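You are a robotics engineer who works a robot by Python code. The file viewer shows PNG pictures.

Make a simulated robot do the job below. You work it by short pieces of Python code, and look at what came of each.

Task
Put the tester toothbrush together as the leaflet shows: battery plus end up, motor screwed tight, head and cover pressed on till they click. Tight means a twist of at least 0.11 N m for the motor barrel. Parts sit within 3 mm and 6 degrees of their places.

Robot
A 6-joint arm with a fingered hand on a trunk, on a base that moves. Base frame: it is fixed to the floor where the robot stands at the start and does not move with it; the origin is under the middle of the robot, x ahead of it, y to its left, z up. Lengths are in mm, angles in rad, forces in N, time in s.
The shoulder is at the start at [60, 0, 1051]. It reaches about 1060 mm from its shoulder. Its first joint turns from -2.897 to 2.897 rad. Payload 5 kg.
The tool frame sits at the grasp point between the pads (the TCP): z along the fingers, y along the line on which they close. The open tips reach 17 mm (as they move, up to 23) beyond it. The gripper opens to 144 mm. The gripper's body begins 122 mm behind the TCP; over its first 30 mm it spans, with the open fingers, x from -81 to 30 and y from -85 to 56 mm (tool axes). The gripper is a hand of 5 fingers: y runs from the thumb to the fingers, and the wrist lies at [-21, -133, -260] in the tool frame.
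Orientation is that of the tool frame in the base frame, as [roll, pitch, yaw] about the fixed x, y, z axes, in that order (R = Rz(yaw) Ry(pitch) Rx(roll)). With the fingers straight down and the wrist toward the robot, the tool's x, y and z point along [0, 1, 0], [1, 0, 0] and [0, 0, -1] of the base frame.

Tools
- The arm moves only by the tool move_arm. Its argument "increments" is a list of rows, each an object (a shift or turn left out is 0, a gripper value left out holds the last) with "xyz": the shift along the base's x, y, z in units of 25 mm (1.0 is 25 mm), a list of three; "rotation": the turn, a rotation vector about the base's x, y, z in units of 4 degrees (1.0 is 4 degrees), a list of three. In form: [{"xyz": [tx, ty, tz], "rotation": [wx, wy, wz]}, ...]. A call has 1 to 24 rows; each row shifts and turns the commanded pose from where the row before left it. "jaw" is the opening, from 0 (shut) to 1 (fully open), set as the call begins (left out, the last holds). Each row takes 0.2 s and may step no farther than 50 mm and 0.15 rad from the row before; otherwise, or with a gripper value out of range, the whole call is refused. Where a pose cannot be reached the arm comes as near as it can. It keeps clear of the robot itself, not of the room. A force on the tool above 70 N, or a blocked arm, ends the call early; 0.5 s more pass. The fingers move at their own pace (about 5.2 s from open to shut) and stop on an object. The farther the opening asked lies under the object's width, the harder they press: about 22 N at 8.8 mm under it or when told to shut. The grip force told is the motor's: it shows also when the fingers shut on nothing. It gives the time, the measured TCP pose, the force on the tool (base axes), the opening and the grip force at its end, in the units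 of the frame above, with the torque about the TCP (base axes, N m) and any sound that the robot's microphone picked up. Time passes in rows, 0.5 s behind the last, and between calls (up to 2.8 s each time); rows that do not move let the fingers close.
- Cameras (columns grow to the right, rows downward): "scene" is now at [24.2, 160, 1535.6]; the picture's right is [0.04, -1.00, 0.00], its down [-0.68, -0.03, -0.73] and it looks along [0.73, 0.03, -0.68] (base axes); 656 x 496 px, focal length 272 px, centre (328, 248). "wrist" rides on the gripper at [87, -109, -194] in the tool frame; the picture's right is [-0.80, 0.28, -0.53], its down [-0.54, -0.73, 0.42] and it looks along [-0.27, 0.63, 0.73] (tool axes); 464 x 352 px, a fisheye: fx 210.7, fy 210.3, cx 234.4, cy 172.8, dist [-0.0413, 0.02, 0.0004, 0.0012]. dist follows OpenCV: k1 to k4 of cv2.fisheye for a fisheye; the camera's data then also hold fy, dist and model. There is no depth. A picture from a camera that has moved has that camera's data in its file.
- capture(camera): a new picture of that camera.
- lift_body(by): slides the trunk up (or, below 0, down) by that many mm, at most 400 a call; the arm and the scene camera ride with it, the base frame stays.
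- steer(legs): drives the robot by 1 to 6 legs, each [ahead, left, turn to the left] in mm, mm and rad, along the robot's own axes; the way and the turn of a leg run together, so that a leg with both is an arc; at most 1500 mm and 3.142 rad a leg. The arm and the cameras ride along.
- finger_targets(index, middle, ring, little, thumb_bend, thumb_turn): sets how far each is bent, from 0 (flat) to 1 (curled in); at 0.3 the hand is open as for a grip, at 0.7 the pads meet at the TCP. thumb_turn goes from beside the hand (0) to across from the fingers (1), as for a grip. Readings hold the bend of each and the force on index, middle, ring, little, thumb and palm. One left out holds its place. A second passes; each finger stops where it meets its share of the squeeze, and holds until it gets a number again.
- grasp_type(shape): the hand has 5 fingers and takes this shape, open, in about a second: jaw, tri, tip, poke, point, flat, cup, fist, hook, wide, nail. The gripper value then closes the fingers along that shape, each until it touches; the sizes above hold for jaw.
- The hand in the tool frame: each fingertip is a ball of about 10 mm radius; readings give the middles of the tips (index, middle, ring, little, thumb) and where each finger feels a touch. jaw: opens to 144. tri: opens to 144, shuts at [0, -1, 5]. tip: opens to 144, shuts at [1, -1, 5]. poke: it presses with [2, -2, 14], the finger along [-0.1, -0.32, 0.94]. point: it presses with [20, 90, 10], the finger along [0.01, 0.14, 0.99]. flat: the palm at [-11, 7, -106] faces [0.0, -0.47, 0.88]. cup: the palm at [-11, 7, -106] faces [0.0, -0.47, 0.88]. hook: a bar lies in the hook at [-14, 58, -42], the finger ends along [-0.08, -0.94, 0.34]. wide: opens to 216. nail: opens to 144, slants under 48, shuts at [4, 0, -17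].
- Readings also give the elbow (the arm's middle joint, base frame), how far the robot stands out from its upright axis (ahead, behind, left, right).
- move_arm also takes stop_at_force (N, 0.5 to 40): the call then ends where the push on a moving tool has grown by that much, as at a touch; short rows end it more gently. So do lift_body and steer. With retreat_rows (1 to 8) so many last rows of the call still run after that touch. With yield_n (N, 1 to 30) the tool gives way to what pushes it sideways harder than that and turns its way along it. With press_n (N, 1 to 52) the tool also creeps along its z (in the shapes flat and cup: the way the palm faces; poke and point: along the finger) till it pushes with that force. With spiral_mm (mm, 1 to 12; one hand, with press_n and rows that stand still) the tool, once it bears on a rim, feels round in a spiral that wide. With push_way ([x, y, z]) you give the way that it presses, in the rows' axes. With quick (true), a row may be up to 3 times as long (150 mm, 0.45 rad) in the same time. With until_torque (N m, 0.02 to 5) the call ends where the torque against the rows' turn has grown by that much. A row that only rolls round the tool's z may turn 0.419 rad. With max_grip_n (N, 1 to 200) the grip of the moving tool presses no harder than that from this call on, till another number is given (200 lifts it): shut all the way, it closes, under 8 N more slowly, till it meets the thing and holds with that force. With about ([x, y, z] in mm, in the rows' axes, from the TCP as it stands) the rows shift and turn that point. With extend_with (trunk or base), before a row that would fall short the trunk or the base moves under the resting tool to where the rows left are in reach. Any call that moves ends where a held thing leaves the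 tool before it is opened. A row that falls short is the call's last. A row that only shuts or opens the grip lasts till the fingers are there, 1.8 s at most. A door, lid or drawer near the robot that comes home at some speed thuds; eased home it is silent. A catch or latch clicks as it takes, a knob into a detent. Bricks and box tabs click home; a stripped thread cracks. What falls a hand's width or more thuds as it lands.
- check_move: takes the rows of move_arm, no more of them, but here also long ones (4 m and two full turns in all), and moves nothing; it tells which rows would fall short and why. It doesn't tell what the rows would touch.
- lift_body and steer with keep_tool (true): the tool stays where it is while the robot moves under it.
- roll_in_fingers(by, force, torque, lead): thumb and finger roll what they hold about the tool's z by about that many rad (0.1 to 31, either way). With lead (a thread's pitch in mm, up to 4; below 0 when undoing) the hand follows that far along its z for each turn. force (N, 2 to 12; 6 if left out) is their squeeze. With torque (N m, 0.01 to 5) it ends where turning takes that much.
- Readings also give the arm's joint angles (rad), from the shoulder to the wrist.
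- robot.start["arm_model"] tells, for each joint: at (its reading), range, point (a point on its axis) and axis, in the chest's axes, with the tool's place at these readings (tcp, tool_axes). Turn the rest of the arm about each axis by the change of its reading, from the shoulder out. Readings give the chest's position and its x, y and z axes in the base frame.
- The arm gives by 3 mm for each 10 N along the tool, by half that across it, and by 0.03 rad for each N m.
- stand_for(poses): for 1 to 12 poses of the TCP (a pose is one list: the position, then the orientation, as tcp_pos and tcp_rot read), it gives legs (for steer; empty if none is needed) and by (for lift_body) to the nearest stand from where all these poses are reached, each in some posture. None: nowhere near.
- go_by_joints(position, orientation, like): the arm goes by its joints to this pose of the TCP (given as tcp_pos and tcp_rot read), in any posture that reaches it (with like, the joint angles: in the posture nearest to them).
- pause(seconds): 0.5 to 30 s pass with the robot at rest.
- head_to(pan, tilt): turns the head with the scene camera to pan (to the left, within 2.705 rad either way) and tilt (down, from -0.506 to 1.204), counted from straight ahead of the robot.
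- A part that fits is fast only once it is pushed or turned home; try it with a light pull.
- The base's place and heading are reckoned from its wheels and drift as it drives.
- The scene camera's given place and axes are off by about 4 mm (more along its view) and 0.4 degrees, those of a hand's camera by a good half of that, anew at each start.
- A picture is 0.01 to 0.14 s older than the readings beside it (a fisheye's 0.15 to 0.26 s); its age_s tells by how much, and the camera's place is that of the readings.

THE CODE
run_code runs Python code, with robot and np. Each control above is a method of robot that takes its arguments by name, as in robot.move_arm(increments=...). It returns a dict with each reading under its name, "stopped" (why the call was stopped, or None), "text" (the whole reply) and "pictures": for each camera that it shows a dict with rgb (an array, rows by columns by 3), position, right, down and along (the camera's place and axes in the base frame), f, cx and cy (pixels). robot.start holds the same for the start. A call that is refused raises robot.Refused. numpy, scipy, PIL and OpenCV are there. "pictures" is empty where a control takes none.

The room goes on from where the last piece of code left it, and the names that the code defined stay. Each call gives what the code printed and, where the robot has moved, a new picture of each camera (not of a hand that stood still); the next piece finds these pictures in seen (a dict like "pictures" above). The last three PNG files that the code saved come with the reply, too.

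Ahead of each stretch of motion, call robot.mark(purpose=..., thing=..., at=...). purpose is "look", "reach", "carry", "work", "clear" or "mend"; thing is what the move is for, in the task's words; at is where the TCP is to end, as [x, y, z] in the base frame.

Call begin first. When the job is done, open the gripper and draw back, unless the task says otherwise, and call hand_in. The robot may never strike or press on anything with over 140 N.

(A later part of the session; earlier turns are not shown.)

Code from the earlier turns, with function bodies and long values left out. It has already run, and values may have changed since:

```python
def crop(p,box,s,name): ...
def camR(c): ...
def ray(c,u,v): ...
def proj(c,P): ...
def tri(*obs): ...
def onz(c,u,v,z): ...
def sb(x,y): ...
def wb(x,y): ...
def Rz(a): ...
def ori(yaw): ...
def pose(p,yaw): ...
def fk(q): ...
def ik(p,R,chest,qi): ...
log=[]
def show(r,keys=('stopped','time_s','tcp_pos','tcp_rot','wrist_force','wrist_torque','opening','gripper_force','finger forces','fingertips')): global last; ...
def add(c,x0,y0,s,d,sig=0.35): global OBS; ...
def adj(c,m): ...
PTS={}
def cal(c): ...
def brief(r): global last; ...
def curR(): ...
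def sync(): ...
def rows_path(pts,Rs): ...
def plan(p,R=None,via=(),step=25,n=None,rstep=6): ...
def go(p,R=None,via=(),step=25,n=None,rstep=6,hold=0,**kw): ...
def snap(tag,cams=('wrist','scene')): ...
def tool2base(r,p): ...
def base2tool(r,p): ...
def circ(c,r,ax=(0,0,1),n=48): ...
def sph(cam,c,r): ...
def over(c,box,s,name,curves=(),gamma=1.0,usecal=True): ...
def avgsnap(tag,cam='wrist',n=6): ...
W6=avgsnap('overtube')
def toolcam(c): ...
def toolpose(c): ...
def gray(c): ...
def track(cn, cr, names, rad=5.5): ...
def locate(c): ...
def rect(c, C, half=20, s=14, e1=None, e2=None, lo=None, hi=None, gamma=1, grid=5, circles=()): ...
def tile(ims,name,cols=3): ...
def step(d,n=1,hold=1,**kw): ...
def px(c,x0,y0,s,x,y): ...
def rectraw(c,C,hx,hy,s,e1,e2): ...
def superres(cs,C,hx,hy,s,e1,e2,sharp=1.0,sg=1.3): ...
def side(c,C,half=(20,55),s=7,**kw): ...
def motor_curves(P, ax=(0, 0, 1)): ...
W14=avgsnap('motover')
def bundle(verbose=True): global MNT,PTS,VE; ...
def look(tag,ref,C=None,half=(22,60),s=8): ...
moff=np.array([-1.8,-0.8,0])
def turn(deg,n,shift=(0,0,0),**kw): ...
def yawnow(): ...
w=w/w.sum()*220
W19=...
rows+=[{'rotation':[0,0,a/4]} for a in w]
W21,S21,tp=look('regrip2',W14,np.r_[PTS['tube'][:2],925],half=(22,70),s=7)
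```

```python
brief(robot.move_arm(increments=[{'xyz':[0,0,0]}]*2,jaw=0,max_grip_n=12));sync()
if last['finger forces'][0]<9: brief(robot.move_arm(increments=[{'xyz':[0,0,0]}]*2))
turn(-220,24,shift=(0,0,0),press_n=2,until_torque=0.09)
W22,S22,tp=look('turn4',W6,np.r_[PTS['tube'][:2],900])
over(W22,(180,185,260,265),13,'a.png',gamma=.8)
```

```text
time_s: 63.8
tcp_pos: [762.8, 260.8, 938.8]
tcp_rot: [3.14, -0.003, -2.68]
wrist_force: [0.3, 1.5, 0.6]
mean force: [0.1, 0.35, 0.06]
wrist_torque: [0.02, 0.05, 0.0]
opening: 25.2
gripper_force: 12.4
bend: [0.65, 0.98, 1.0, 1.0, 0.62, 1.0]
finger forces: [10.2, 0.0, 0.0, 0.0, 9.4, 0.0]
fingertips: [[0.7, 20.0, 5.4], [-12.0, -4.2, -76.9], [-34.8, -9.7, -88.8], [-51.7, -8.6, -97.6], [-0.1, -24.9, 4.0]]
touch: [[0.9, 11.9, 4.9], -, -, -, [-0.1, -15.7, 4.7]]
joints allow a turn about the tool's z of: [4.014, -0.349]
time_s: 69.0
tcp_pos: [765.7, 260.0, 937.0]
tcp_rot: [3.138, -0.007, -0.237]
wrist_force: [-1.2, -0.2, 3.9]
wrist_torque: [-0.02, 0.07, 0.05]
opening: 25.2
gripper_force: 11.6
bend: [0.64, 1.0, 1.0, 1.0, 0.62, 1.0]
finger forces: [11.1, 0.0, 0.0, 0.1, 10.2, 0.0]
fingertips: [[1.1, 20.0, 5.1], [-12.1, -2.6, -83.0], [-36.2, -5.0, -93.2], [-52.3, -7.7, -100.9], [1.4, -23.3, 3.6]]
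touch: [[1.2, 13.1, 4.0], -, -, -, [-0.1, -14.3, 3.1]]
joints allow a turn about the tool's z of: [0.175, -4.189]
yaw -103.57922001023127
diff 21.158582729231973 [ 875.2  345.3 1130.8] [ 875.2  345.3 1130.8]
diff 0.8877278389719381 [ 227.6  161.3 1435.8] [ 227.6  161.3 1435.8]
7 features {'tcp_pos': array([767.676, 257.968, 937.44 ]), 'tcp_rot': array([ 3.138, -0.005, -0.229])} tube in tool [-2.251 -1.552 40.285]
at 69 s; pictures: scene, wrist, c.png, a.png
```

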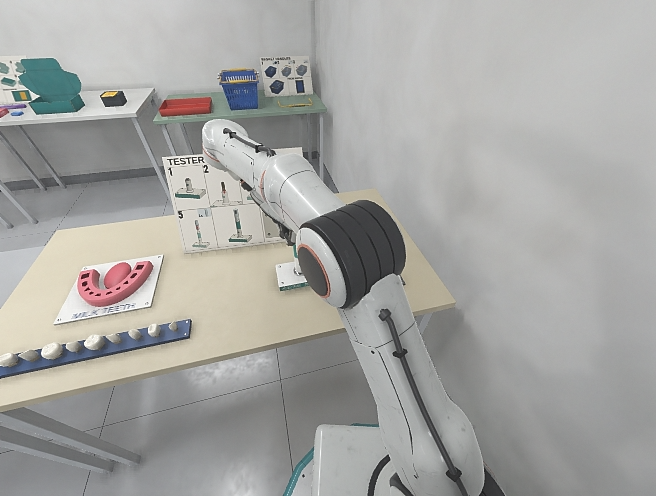

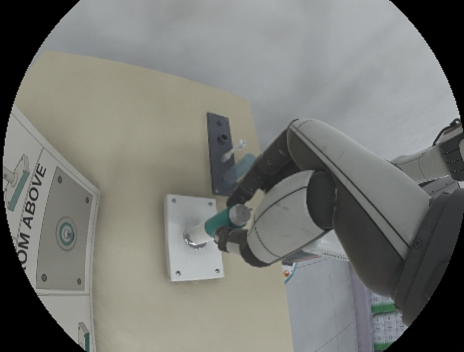

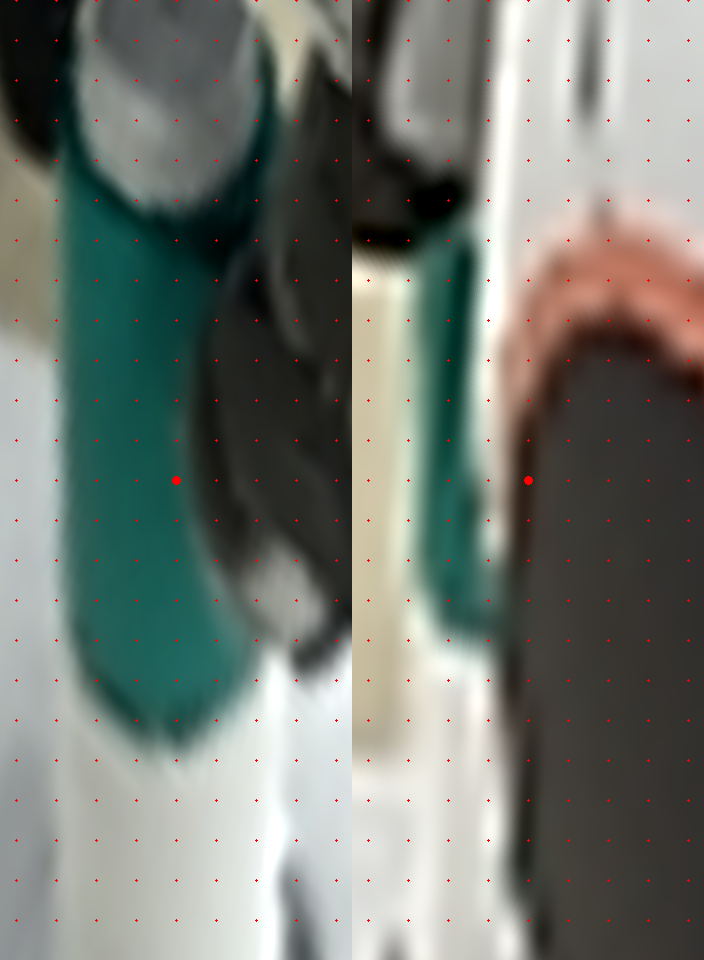

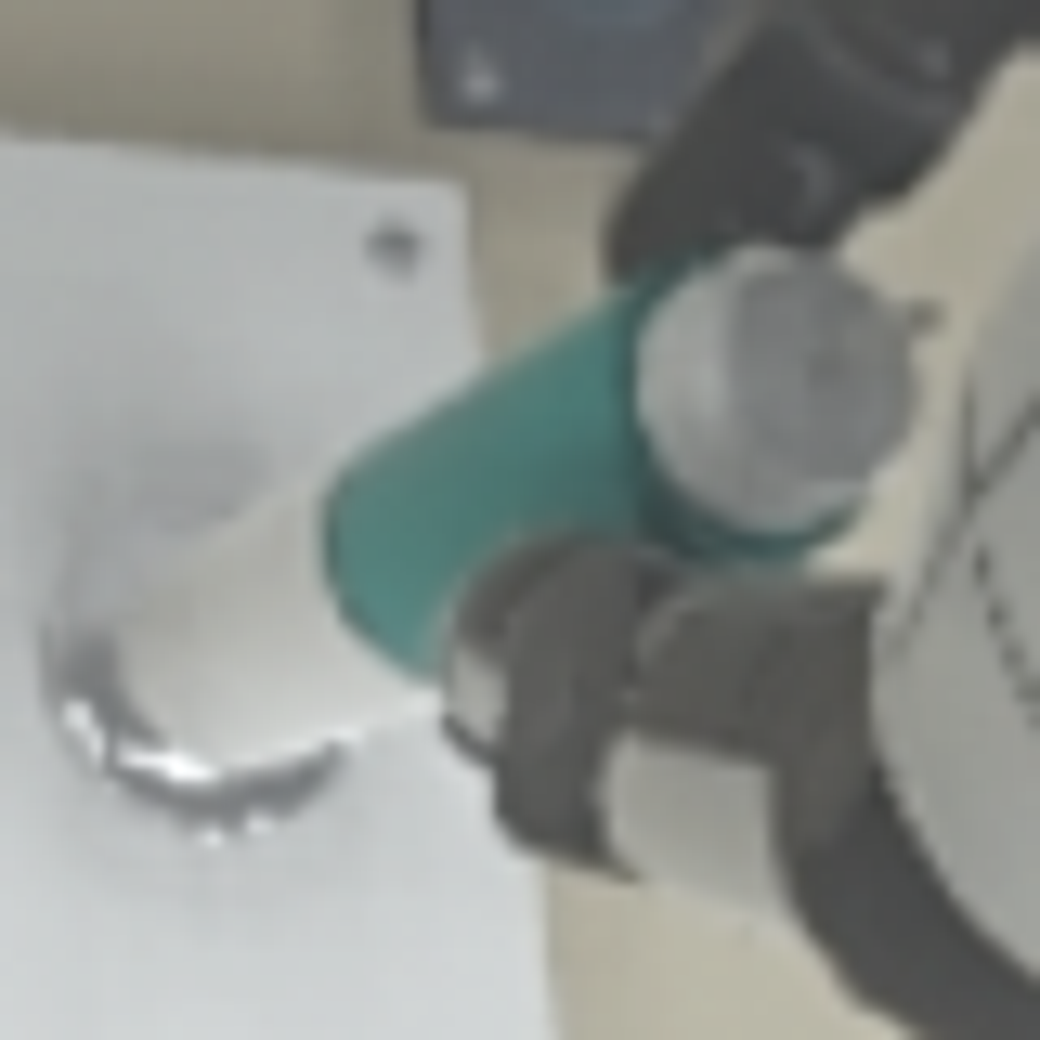

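```python
sh=ori(-103.6).apply(moff)-ori(86.4).apply(moff)
rows=[{'xyz':[0,0,1.2/25]},{'xyz':[0,0,1/25]},{'xyz':[sh[0]/25,sh[1]/25,0]}]
w2=np.array([.5,.8]+[1]*9+[.8,.5]);w2=w2/w2.sum()*190
rows+=[{'rotation':[0,0,a/4]} for a in w2]
brief(robot.move_arm(increments=rows+[{'xyz':[0,0,0]}],jaw=0.32));sync();print(yawnow())
W23,S23,tp=look('regrip3',W14,np.r_[PTS['tube'][:2],925],half=(22,70),s=7)
over(W23,(180,185,260,265),13,'a.png',gamma=.8)
```

```text
time_s: 72.9
tcp_pos: [762.8, 262.0, 937.0]
tcp_rot: [-3.135, -0.005, 3.084]
wrist_force: [-0.2, 0.5, -0.3]
wrist_torque: [0.01, -0.01, 0.0]
opening: 46.6
gripper_force: 0.1
bend: [0.57, 0.93, 0.95, 0.96, 0.58, 1.0]
finger forces: [0.0, 0.1, 0.1, 0.0, 0.0, 0.0]
fingertips: [[0.1, 33.4, 5.2], [-12.0, -4.7, -66.5], [-34.4, -9.7, -78.4], [-50.7, -12.2, -88.7], [0.8, -35.2, 5.0]]
joints allow a turn about the tool's z of: [3.491, -0.873]
86.7005926046534
diff 2.510981991248694 [ 671.2  159.3 1130.7] [ 671.2  159.3 1130.7]
diff 0.8876807140047207 [ 227.9  160.6 1435.8] [ 227.9  160.6 1435.8]
7 features {'tcp_pos': array([764.299, 261.089, 936.867]), 'tcp_rot': array([-3.136, -0.001,  3.08 ])} tube in tool [-1.821 -0.949 39.731]
at 73 s; pictures: scene, wrist, c.png, a.png
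```

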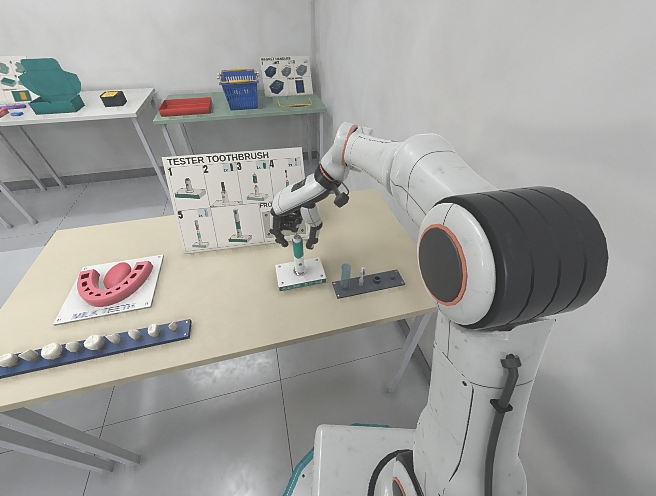

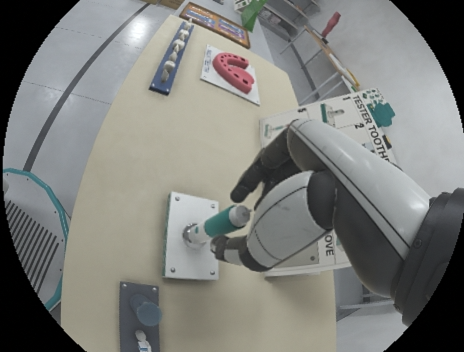

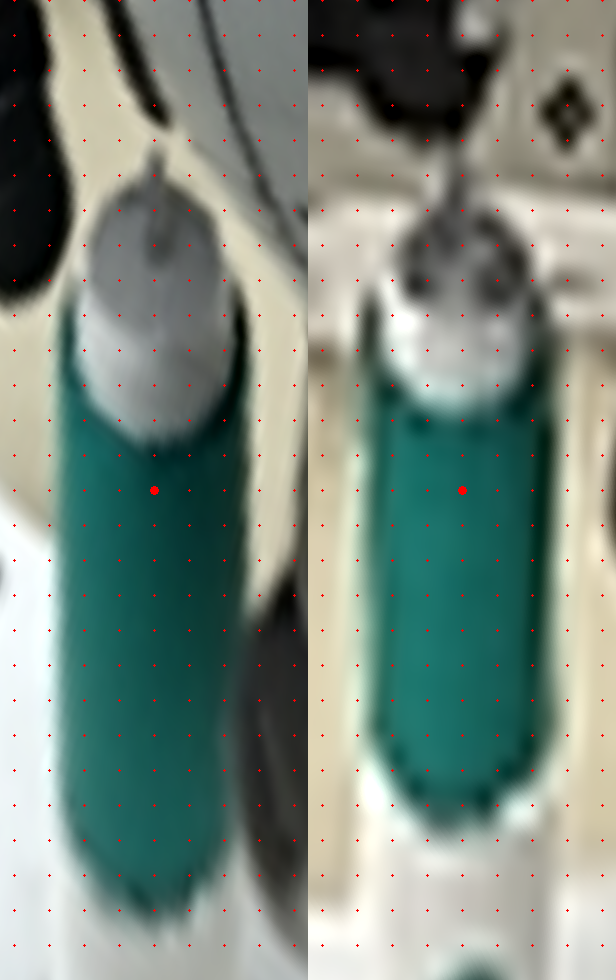

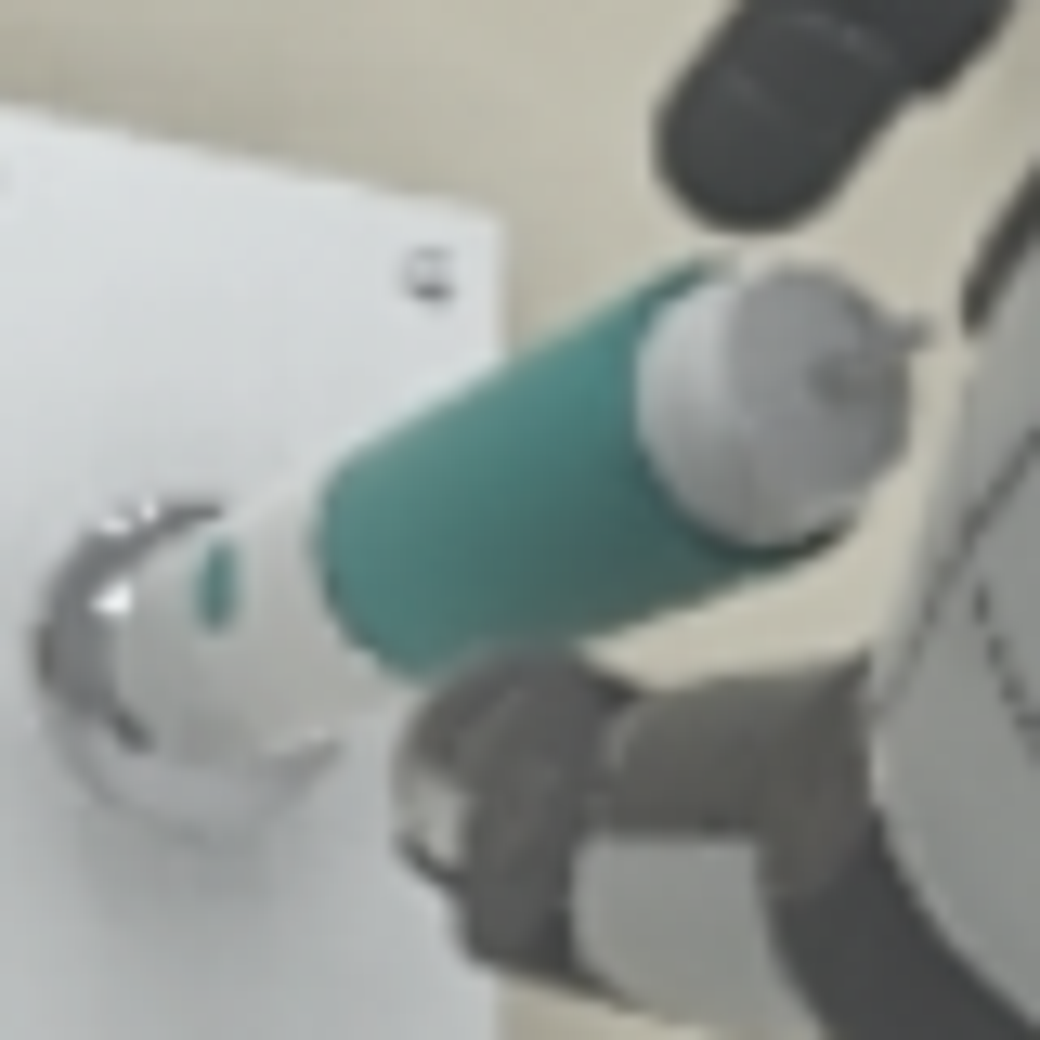

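```python
brief(robot.move_arm(increments=[{'xyz':[0,0,0]}]*2,jaw=0,max_grip_n=14));sync()
if last['finger forces'][0]<9: brief(robot.move_arm(increments=[{'xyz':[0,0,0]}]*2))
turn(-96,24,shift=(0,0,-0.4),until_torque=0.12)
W24,S24,tp=look('turn5',W6,np.r_[PTS['tube'][:2],900])
over(W24,(180,185,260,265),13,'a.png',gamma=.8)
```

```text
time_s: 75.8
tcp_pos: [762.8, 261.6, 937.1]
tcp_rot: [-3.136, -0.009, 3.079]
wrist_force: [-0.7, -2.0, 0.3]
mean force: [-0.54, -0.65, -0.13]
wrist_torque: [-0.02, -0.01, -0.02]
opening: 22.7
gripper_force: 13.8
bend: [0.64, 1.0, 1.0, 1.0, 0.63, 1.0]
finger forces: [10.7, 0.0, 0.0, 0.0, 13.4, 0.0]
fingertips: [[0.6, 19.6, 4.8], [-12.0, -2.9, -83.0], [-35.8, -7.0, -92.1], [-51.2, -8.8, -99.6], [-0.4, -23.0, 3.9]]
touch: [[-0.2, 12.8, 4.7], -, -, -, [-1.2, -14.9, 3.9]]
joints allow a turn about the tool's z of: [3.491, -0.873]
time_s: 81.1
tcp_pos: [765.4, 263.6, 937.3]
tcp_rot: [-3.139, -0.009, 1.407]
wrist_force: [0.5, -5.1, -0.1]
wrist_torque: [-0.03, -0.04, 0.02]
opening: 20.2
gripper_force: 14.3
bend: [0.63, 1.0, 1.0, 1.0, 0.65, 1.0]
finger forces: [12.5, 0.0, 0.0, 0.0, 11.0, 0.1]
fingertips: [[-0.2, 21.6, 5.6], [-12.0, -2.9, -83.0], [-35.6, -5.4, -92.5], [-51.2, -8.8, -99.6], [0.5, -21.9, 3.4]]
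touch: [[-0.9, 13.3, 5.9], -, -, -, [0.0, -14.5, 4.1]]
joints allow a turn about the tool's z of: [1.92, -2.618]
yaw -9.384101092631566
diff 14.640235191353186 [ 673.4  363.1 1131.5] [ 673.4  363.1 1131.5]
diff 0.8880915207841594 [ 227.2  160.4 1435.9] [ 227.2  160.4 1435.9]
9 features {'tcp_pos': array([765.975, 262.116, 936.683]), 'tcp_rot': array([-3.139, -0.009,  1.404])} tube in tool [-2.62   0.53  39.521]
at 81 s; pictures: scene, wrist, c.png, a.png
```

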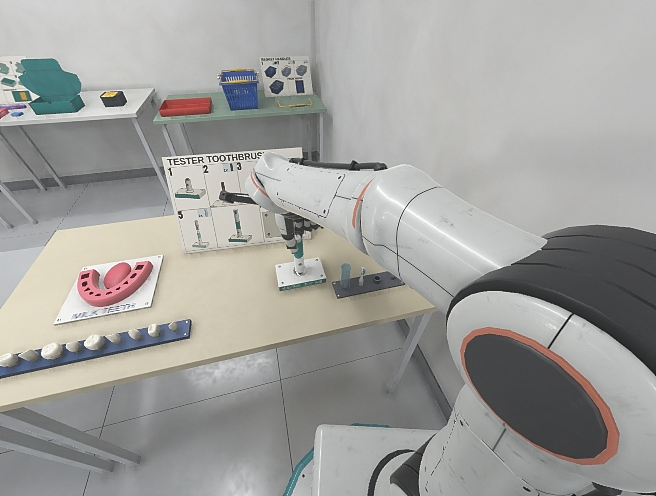

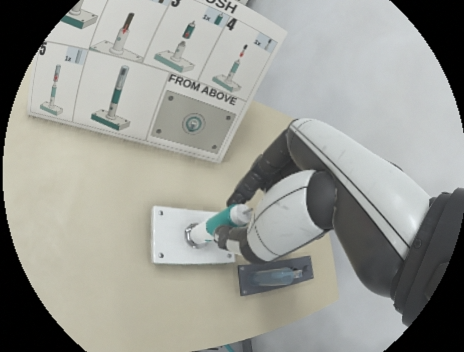

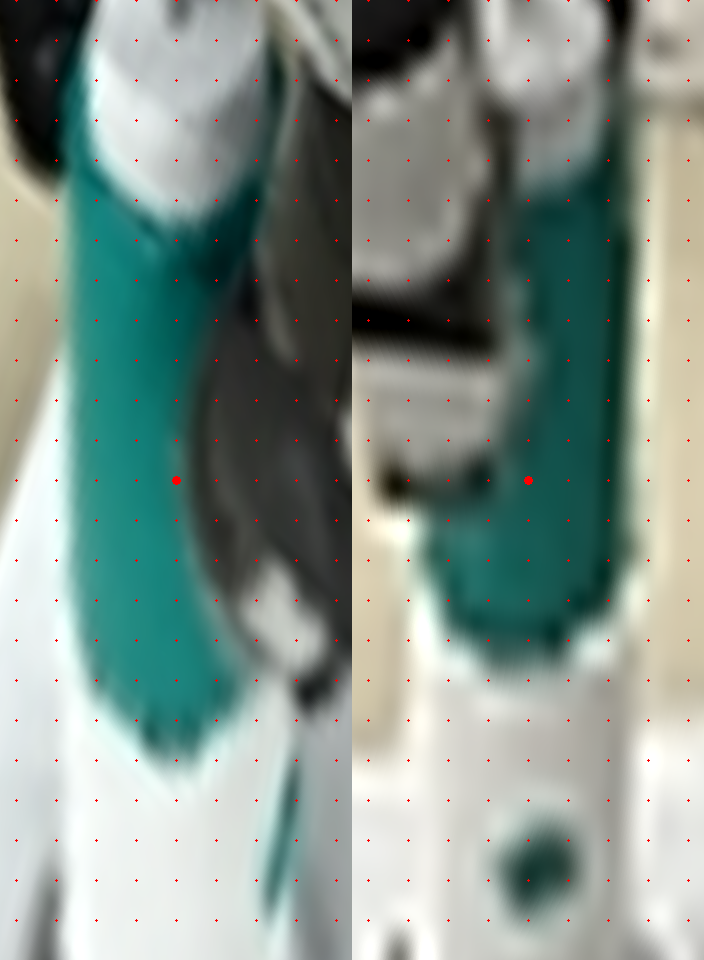

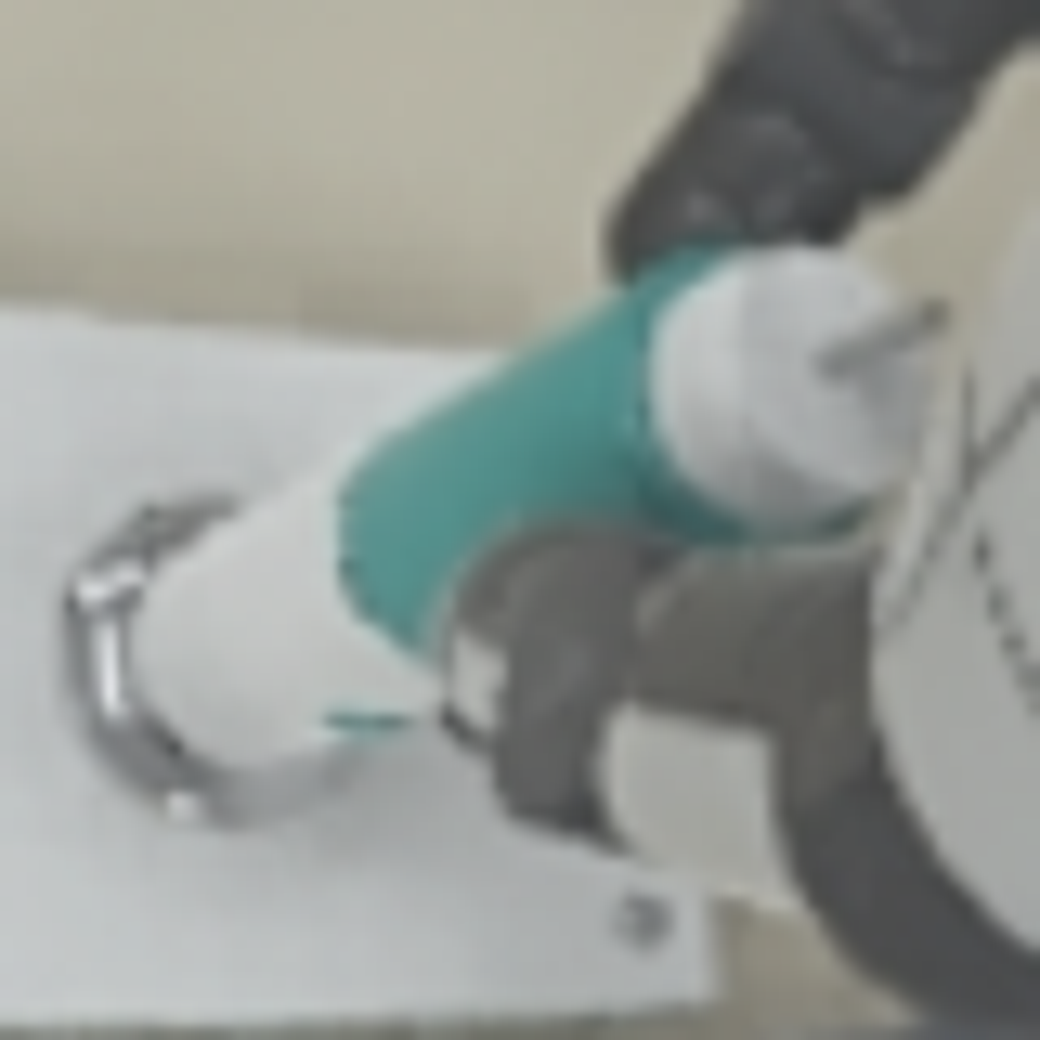

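```python
rows=[{'xyz':[0,(-0.4 if i<3 else 0)/25,-0.02/25],'rotation':[0,0,-1.0]} for i in range(24)]
brief(robot.move_arm(increments=rows,about=curR().apply(moff).tolist(),until_torque=0.12));sync();print(yawnow())
W25,S25,tp=look('turn6',W6,np.r_[PTS['tube'][:2],900])
over(W25,(180,185,260,265),13,'a.png',gamma=.8)
```

```text
time_s: 86.1
tcp_pos: [767.1, 258.8, 936.7]
tcp_rot: [3.139, -0.006, -0.268]
wrist_force: [2.8, -1.0, 0.2]
wrist_torque: [-0.01, -0.01, 0.06]
opening: 22.2
gripper_force: 14.1
bend: [0.64, 1.0, 1.0, 1.0, 0.64, 1.0]
finger forces: [12.3, 0.0, 0.0, 0.0, 12.1, 0.0]
fingertips: [[1.5, 20.1, 5.2], [-12.0, -2.9, -83.0], [-35.6, -5.4, -92.5], [-51.2, -8.8, -99.6], [0.4, -23.2, 4.1]]
touch: [[-1.3, 13.2, 4.8], -, -, -, [-0.6, -13.5, 4.1]]
joints allow a turn about the tool's z of: [0.175, -4.363]
-105.35529145044653
diff 24.302067006269592 [ 878.4  341.  1131.4] [ 878.4  341.  1131.4]
diff 0.887339570220299 [ 228.6  161.4 1435.7] [ 228.6  161.4 1435.7]
7 features {'tcp_pos': array([768.271, 258.48 , 937.412]), 'tcp_rot': array([-3.14 , -0.006, -0.266])} tube in tool [-2.759 -0.63  40.259]
at 86 s; pictures: scene, wrist, c.png, a.png
```

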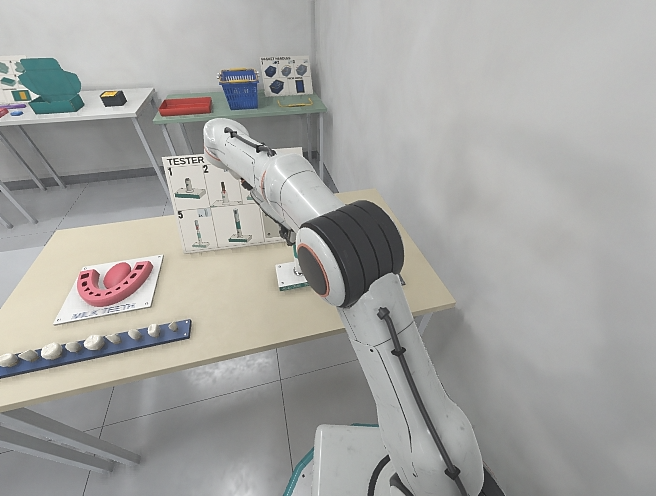

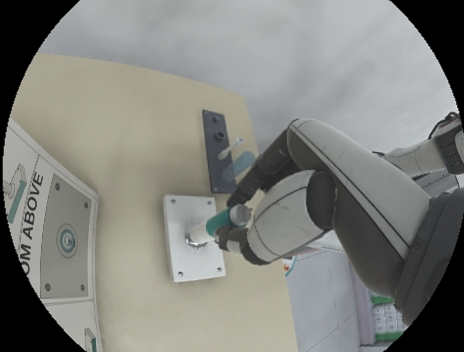

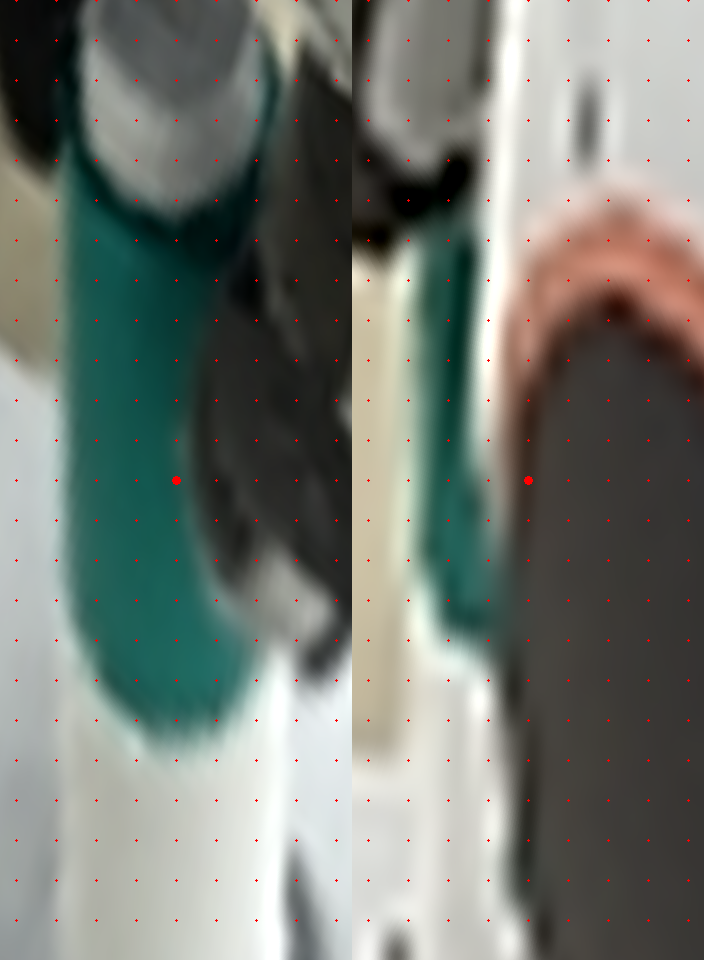

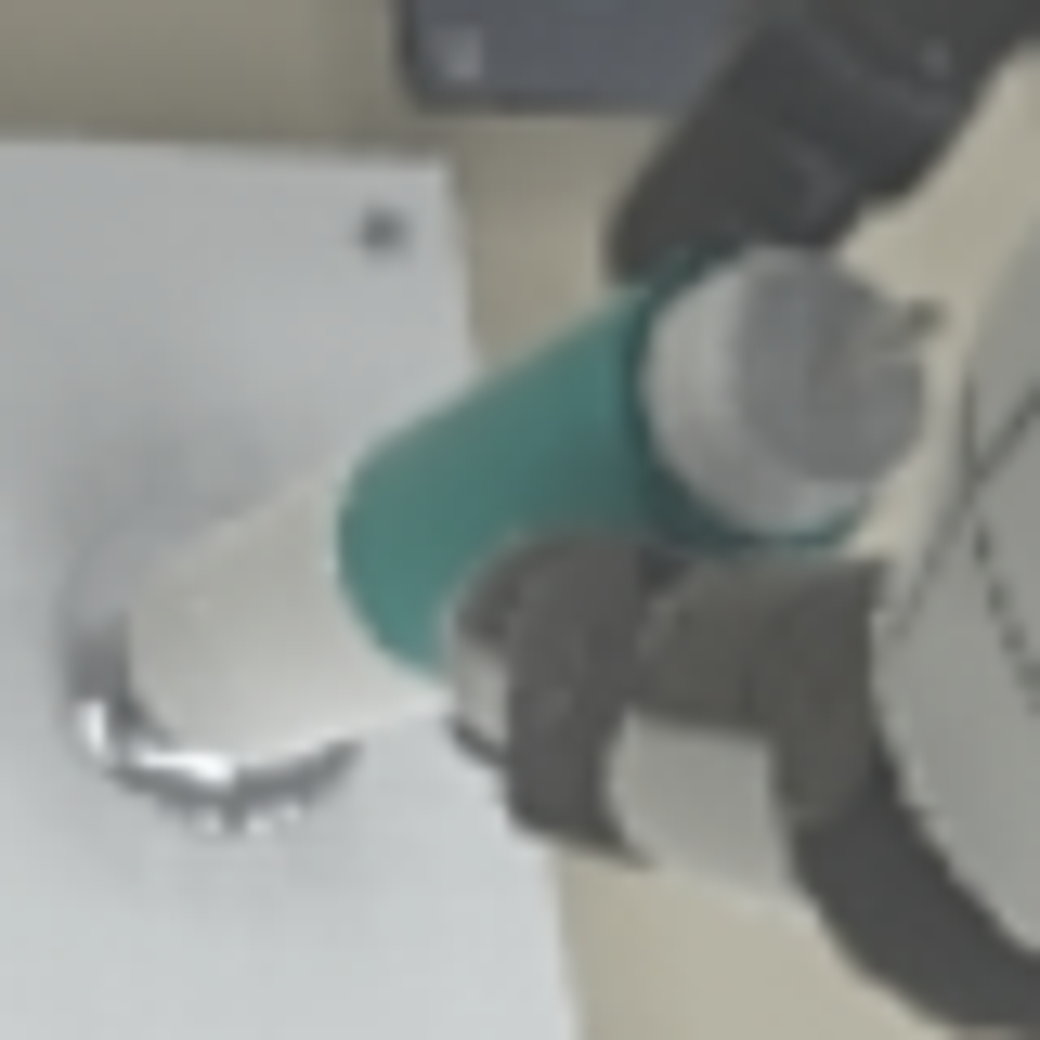

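```python
def tq(n=4):
    T=[]
    for i in range(n):
        r=robot.pause(seconds=0.5);T.append(r['wrist_torque'])
    brief(r);T=np.array(T);print(T[:,2],'mean',T.mean(0))
tq(3)
```

```text
time_s: 87.6
tcp_pos: [767.0, 258.8, 936.6]
tcp_rot: [3.139, -0.004, -0.268]
wrist_force: [3.9, 0.0, 0.6]
mean force: [3.75, -0.42, -0.05]
wrist_torque: [-0.01, -0.03, -0.01]
opening: 22.2
gripper_force: 13.9
bend: [0.64, 1.0, 1.0, 1.0, 0.64, 1.0]
finger forces: [12.3, 0.1, 0.0, 0.0, 12.5, 0.0]
fingertips: [[1.5, 20.1, 5.2], [-12.0, -2.9, -83.0], [-35.6, -5.4, -92.5], [-51.2, -8.8, -99.6], [0.4, -23.2, 4.1]]
touch: [[-0.8, 13.4, 4.6], -, -, -, [-0.8, -13.6, 3.7]]
[ 0.02  0.02 -0.01] mean [-0.007 -0.02   0.01 ]
at 88 s; pictures: scene, wrist
```

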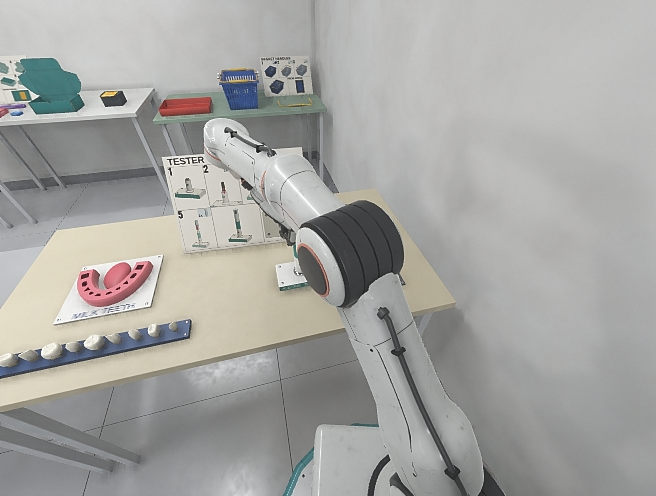

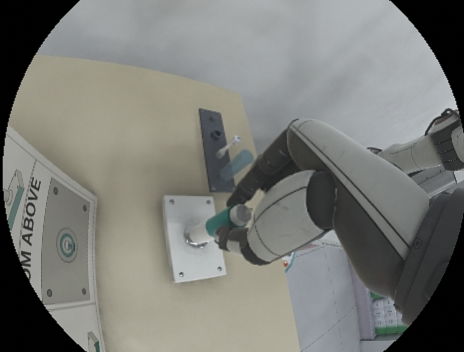

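```python
print(last['trunk travel left (down, up)'],last['chest position'],last['joint angles'])
sh=ori(-105.4).apply(moff)-ori(114.6).apply(moff)+[0.3,0.6,0]
rows=[{'xyz':[0,0,0]},{'xyz':[0,0,0]},{'xyz':[sh[0]/25,sh[1]/25,0]}]
rows=[{'xyz':[0.3/25,0,0]},{'xyz':[0,0.2/25,0]},{'xyz':[(sh[0]-.3)/25,(sh[1]-.2)/25,0]}]
rows+=[{'rotation':[0,0,a/4]} for a in w]
brief(robot.move_arm(increments=rows+[{'xyz':[0,0,0]}],jaw=0.32));sync();print(yawnow())
W26,S26,tp=look('regrip4',W14,np.r_[PTS['tube'][:2],925],half=(22,70),s=7)
tile([side(c,np.r_[PTS['tube'][:2],925],half=(20,70),s=7) for c in (W19,W21,W23,W26)],'a.png',4)
```

```text
[-360.0, 230.0] [201.7, 1.8, 951.4] [-0.651, 0.618, 0.0, 1.091, -1.407, 2.522, 1.44]
time_s: 93.8
tcp_pos: [763.2, 259.1, 938.5]
tcp_rot: [3.139, -0.008, -2.714]
wrist_force: [-0.5, -0.3, -0.1]
wrist_torque: [0.02, 0.0, 0.02]
opening: 46.1
gripper_force: 0.0
bend: [0.56, 0.93, 0.95, 0.96, 0.57, 1.0]
finger forces: [0.1, 0.0, 0.1, 0.0, 0.1, 0.0]
fingertips: [[0.2, 33.4, 5.5], [-12.3, -6.0, -66.8], [-35.3, -9.0, -78.8], [-50.7, -12.2, -88.8], [-0.1, -34.3, 3.7]]
joints allow a turn about the tool's z of: [4.014, -0.524]
114.49788082169117
diff 3.246897857889237 [ 730.8  124.8 1131.7] [ 730.8  124.8 1131.7]
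diff 0.8874973364148964 [ 227.9  160.6 1435.9] [ 227.9  160.6 1435.9]
7 features {'tcp_pos': array([763.502, 259.586, 937.857]), 'tcp_rot': array([ 3.139, -0.005, -2.717])} tube in tool [-2.587 -0.917 40.702]
at 94 s; pictures: scene, wrist, c.png, a.png
```

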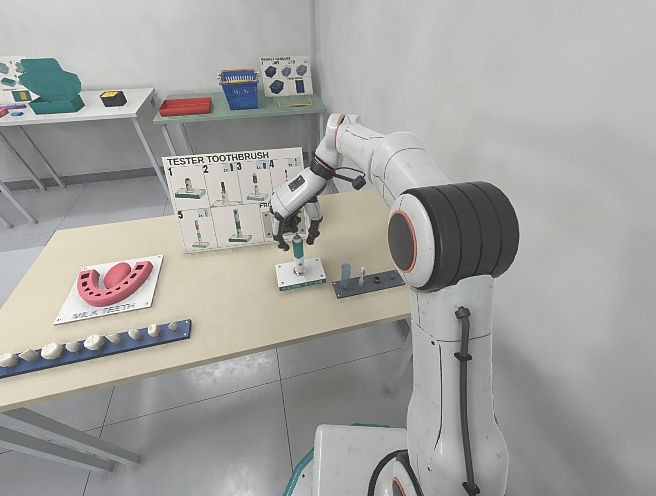

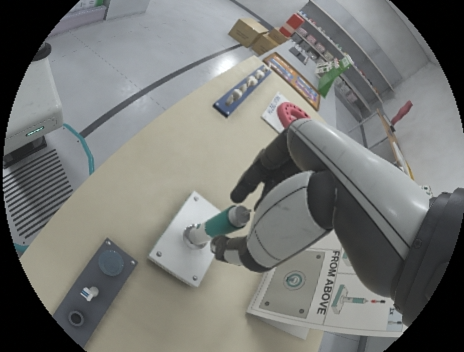

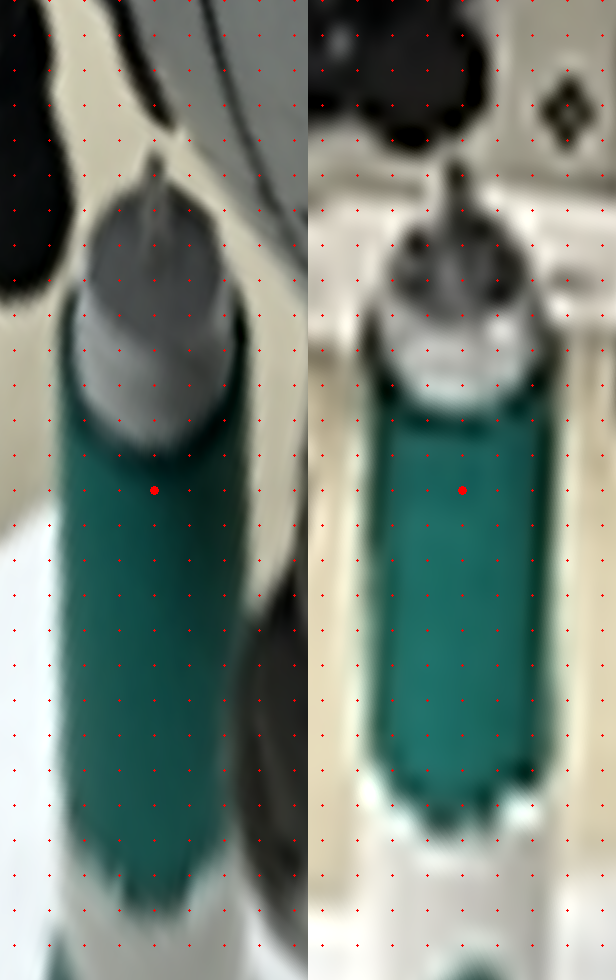

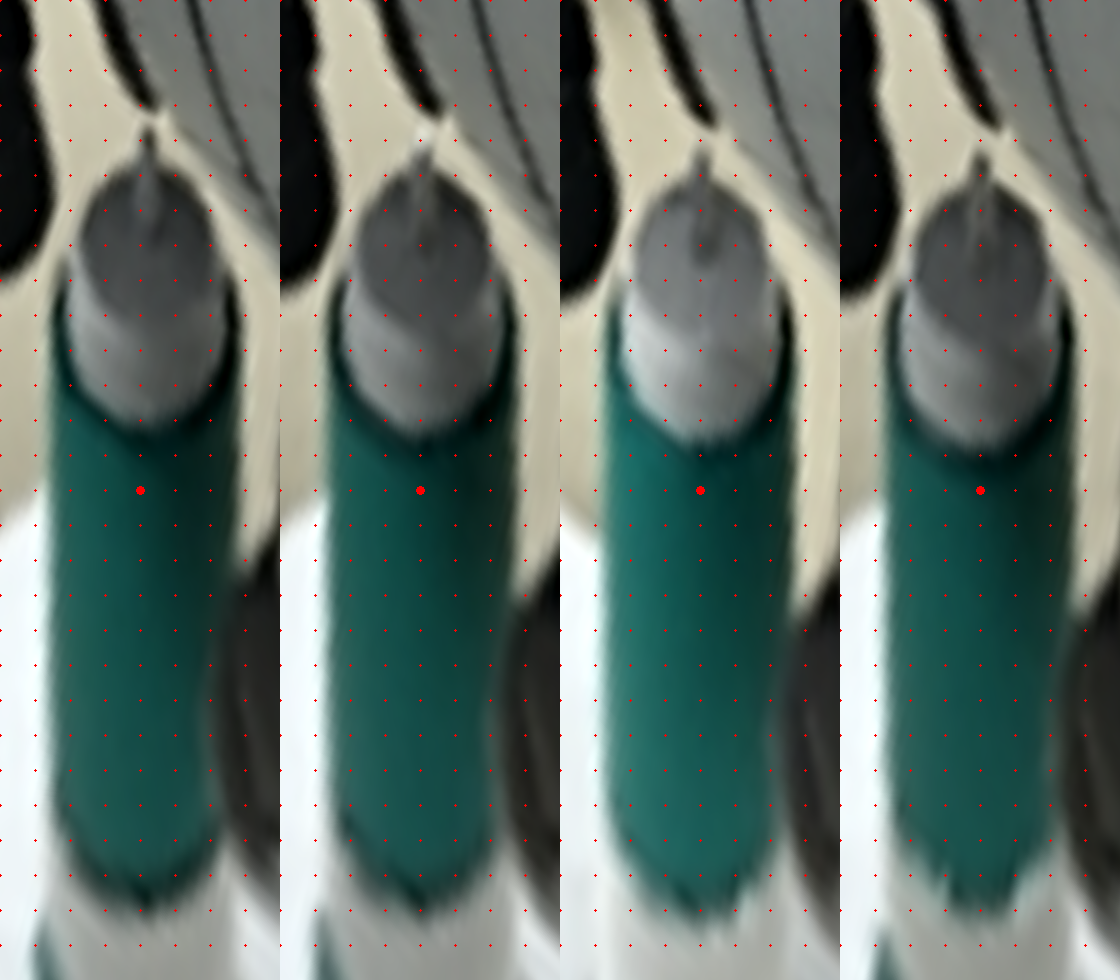

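```python
print({k for r in log for k in r})
brief(robot.move_arm(increments=[{'xyz':[0.6/25,0.3/25,0]}]+[{'xyz':[0,0,0]}]*6,jaw=0,max_grip_n=14));sync()
if last['finger forces'][0]<9: brief(robot.move_arm(increments=[{'xyz':[0,0,0]}]*2))
turn(-108,24,shift=(0,0,-0.5),until_torque=0.11)
W27,S27,tp=look('turn7',W6,np.r_[PTS['tube'][:2],900])
over(W27,(180,185,260,265),13,'a.png',gamma=.8)
```

```text
{'stopped in row 3', 'stopped', 'head pan, tilt', 'trunk travel left (down, up)', 'chest position', 'pictures', 'touch', 'wrist_torque', 'tcp_pos', 'mean force', 'elbow', 'stopped in row 5', 'gripper_force', 'time_s', "joints allow a turn about the tool's z of", 'shape', 'tcp_rot', 'finger forces', 'chest axes', 'fingertips', 'opening', 'bend', 'wrist_force', 'robot x, y, heading', 'joint angles', 'text', 'stands out'}
time_s: 96.5
tcp_pos: [762.5, 261.6, 938.8]
tcp_rot: [3.141, -0.008, -2.714]
wrist_force: [0.3, 0.1, 0.1]
mean force: [0.14, 0.3, 0.11]
wrist_torque: [-0.06, -0.02, 0.03]
opening: 22.3
gripper_force: 13.8
bend: [0.64, 1.0, 1.0, 1.0, 0.63, 1.0]
finger forces: [13.0, 0.0, 0.1, 0.0, 12.6, 0.1]
fingertips: [[1.3, 19.5, 6.2], [-12.2, -2.6, -83.2], [-35.9, -7.3, -93.3], [-53.2, -7.9, -101.4], [-0.5, -23.1, 3.9]]
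touch: [[0.1, 12.4, 6.3], -, -, -, [-1.2, -15.0, 3.1]]
joints allow a turn about the tool's z of: [4.014, -0.524]
time_s: 102.1
tcp_pos: [765.1, 262.8, 938.7]
tcp_rot: [-3.14, -0.009, 1.683]
wrist_force: [1.0, 0.1, 0.0]
wrist_torque: [0.01, -0.04, 0.03]
opening: 21.3
gripper_force: 13.5
bend: [0.64, 1.0, 1.0, 1.0, 0.63, 1.0]
finger forces: [13.3, 0.0, 0.0, 0.0, 11.4, 0.1]
fingertips: [[1.3, 19.5, 6.2], [-11.8, -4.5, -83.8], [-36.0, -6.3, -93.7], [-53.2, -7.9, -101.4], [-0.5, -23.1, 3.9]]
touch: [[0.0, 13.6, 6.4], -, -, -, [-0.8, -15.1, 4.5]]
joints allow a turn about the tool's z of: [2.094, -2.269]
yaw 6.4291627838886365
diff 1.9405368338557993 [ 648.1  334.3 1131.4] [ 648.1  334.3 1131.4]
diff 0.8880812762260687 [ 227.4  160.7 1435.8] [ 227.4  160.7 1435.8]
9 features {'tcp_pos': array([765.785, 261.906, 937.212]), 'tcp_rot': array([-3.14 , -0.008,  1.682])} tube in tool [-2.41   0.049 40.056]
at 102 s; pictures: scene, wrist, c.png, a.png
```

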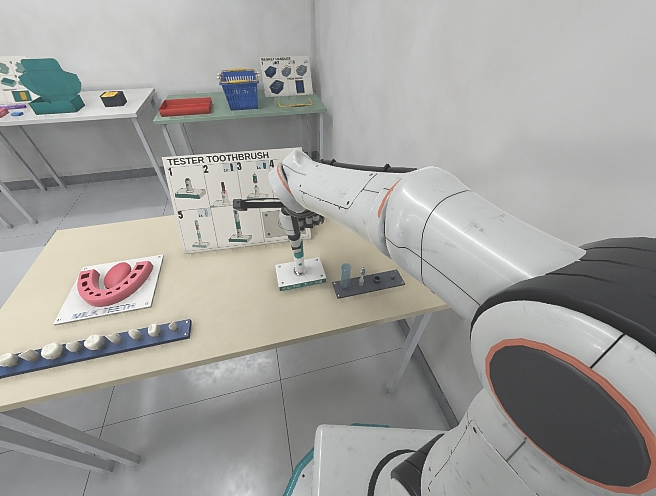

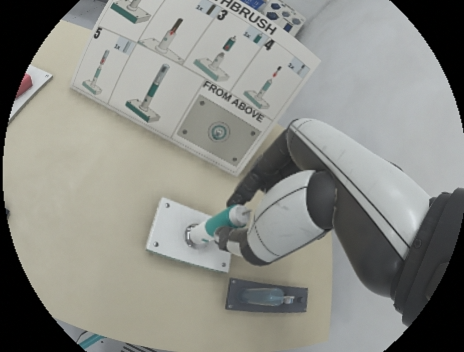

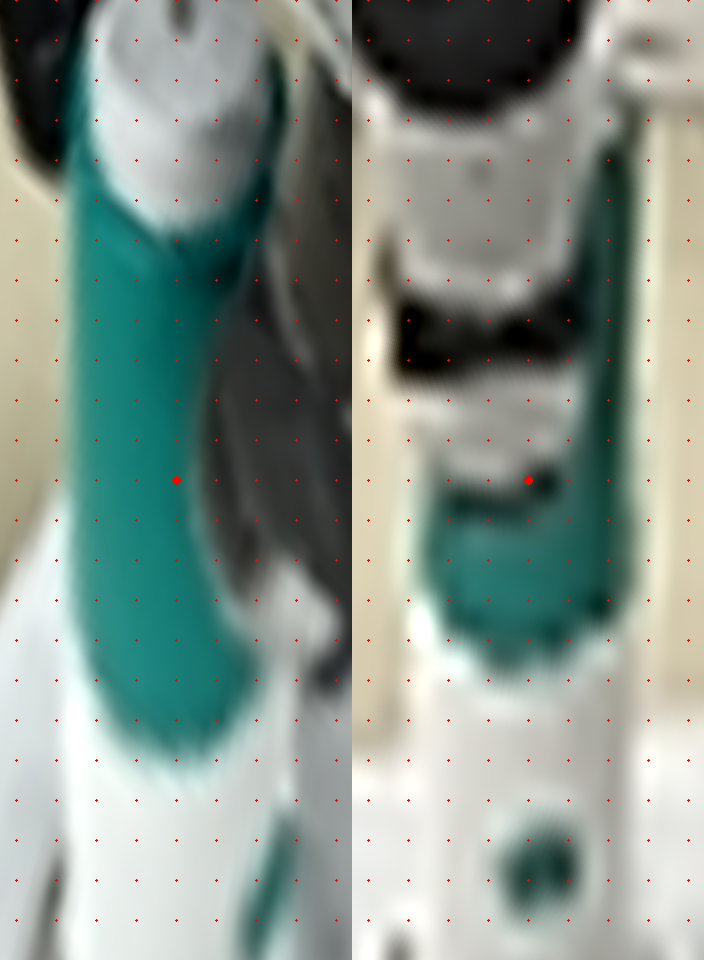

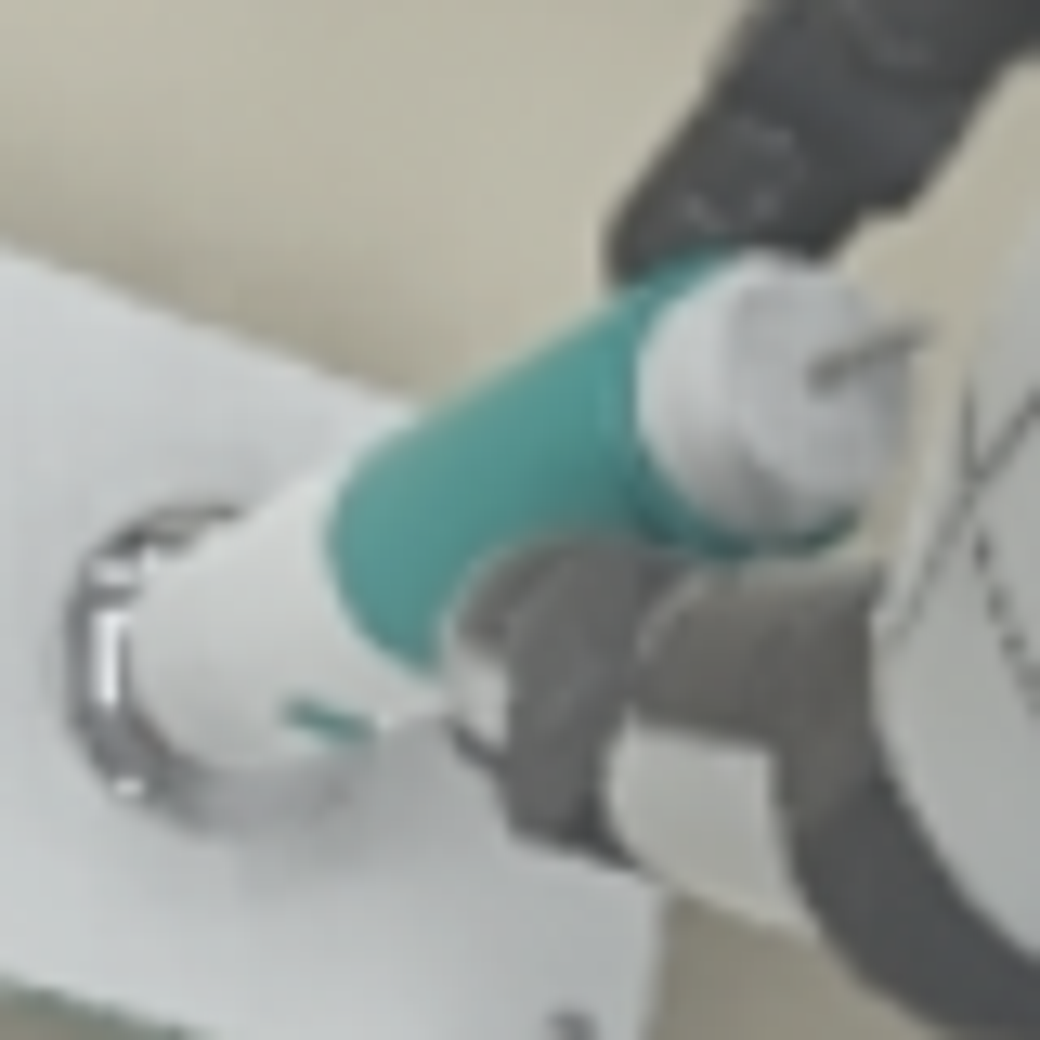

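```python
turn(-112,24,shift=(0,0,-0.5),until_torque=0.11)
W28,S28,tp=look('turn8',W6,np.r_[PTS['tube'][:2],900])
over(W28,(180,185,260,265),13,'a.png',gamma=.8)
```

```text
time_s: 107.5
tcp_pos: [767.6, 258.5, 937.2]
tcp_rot: [-3.14, -0.005, -0.275]
wrist_force: [2.2, -3.3, -0.5]
wrist_torque: [-0.02, -0.03, 0.16]
opening: 21.1
gripper_force: 13.6
bend: [0.63, 1.0, 1.0, 1.0, 0.63, 1.0]
finger forces: [15.1, 0.1, 0.0, 0.0, 11.3, 0.1]
fingertips: [[-0.1, 20.1, 6.2], [-11.8, -4.5, -83.8], [-36.0, -6.3, -93.7], [-53.2, -7.9, -101.4], [-1.5, -22.6, 3.9]]
touch: [[-1.0, 13.3, 6.0], -, -, -, [-1.4, -13.5, 3.4]]
joints allow a turn about the tool's z of: [0.175, -4.363]
yaw -105.7558372152431
diff 17.883126795977013 [ 879.5  341.9 1131.2] [ 879.5  341.9 1131.2]
diff 0.8871643882769473 [ 228.1  161.  1435.8] [ 228.1  161.  1435.8]
7 features {'tcp_pos': array([768.818, 258.886, 937.682]), 'tcp_rot': array([-3.141, -0.005, -0.273])} tube in tool [-3.157 -0.126 40.528]
at 107 s; pictures: scene, wrist, c.png, a.png
```

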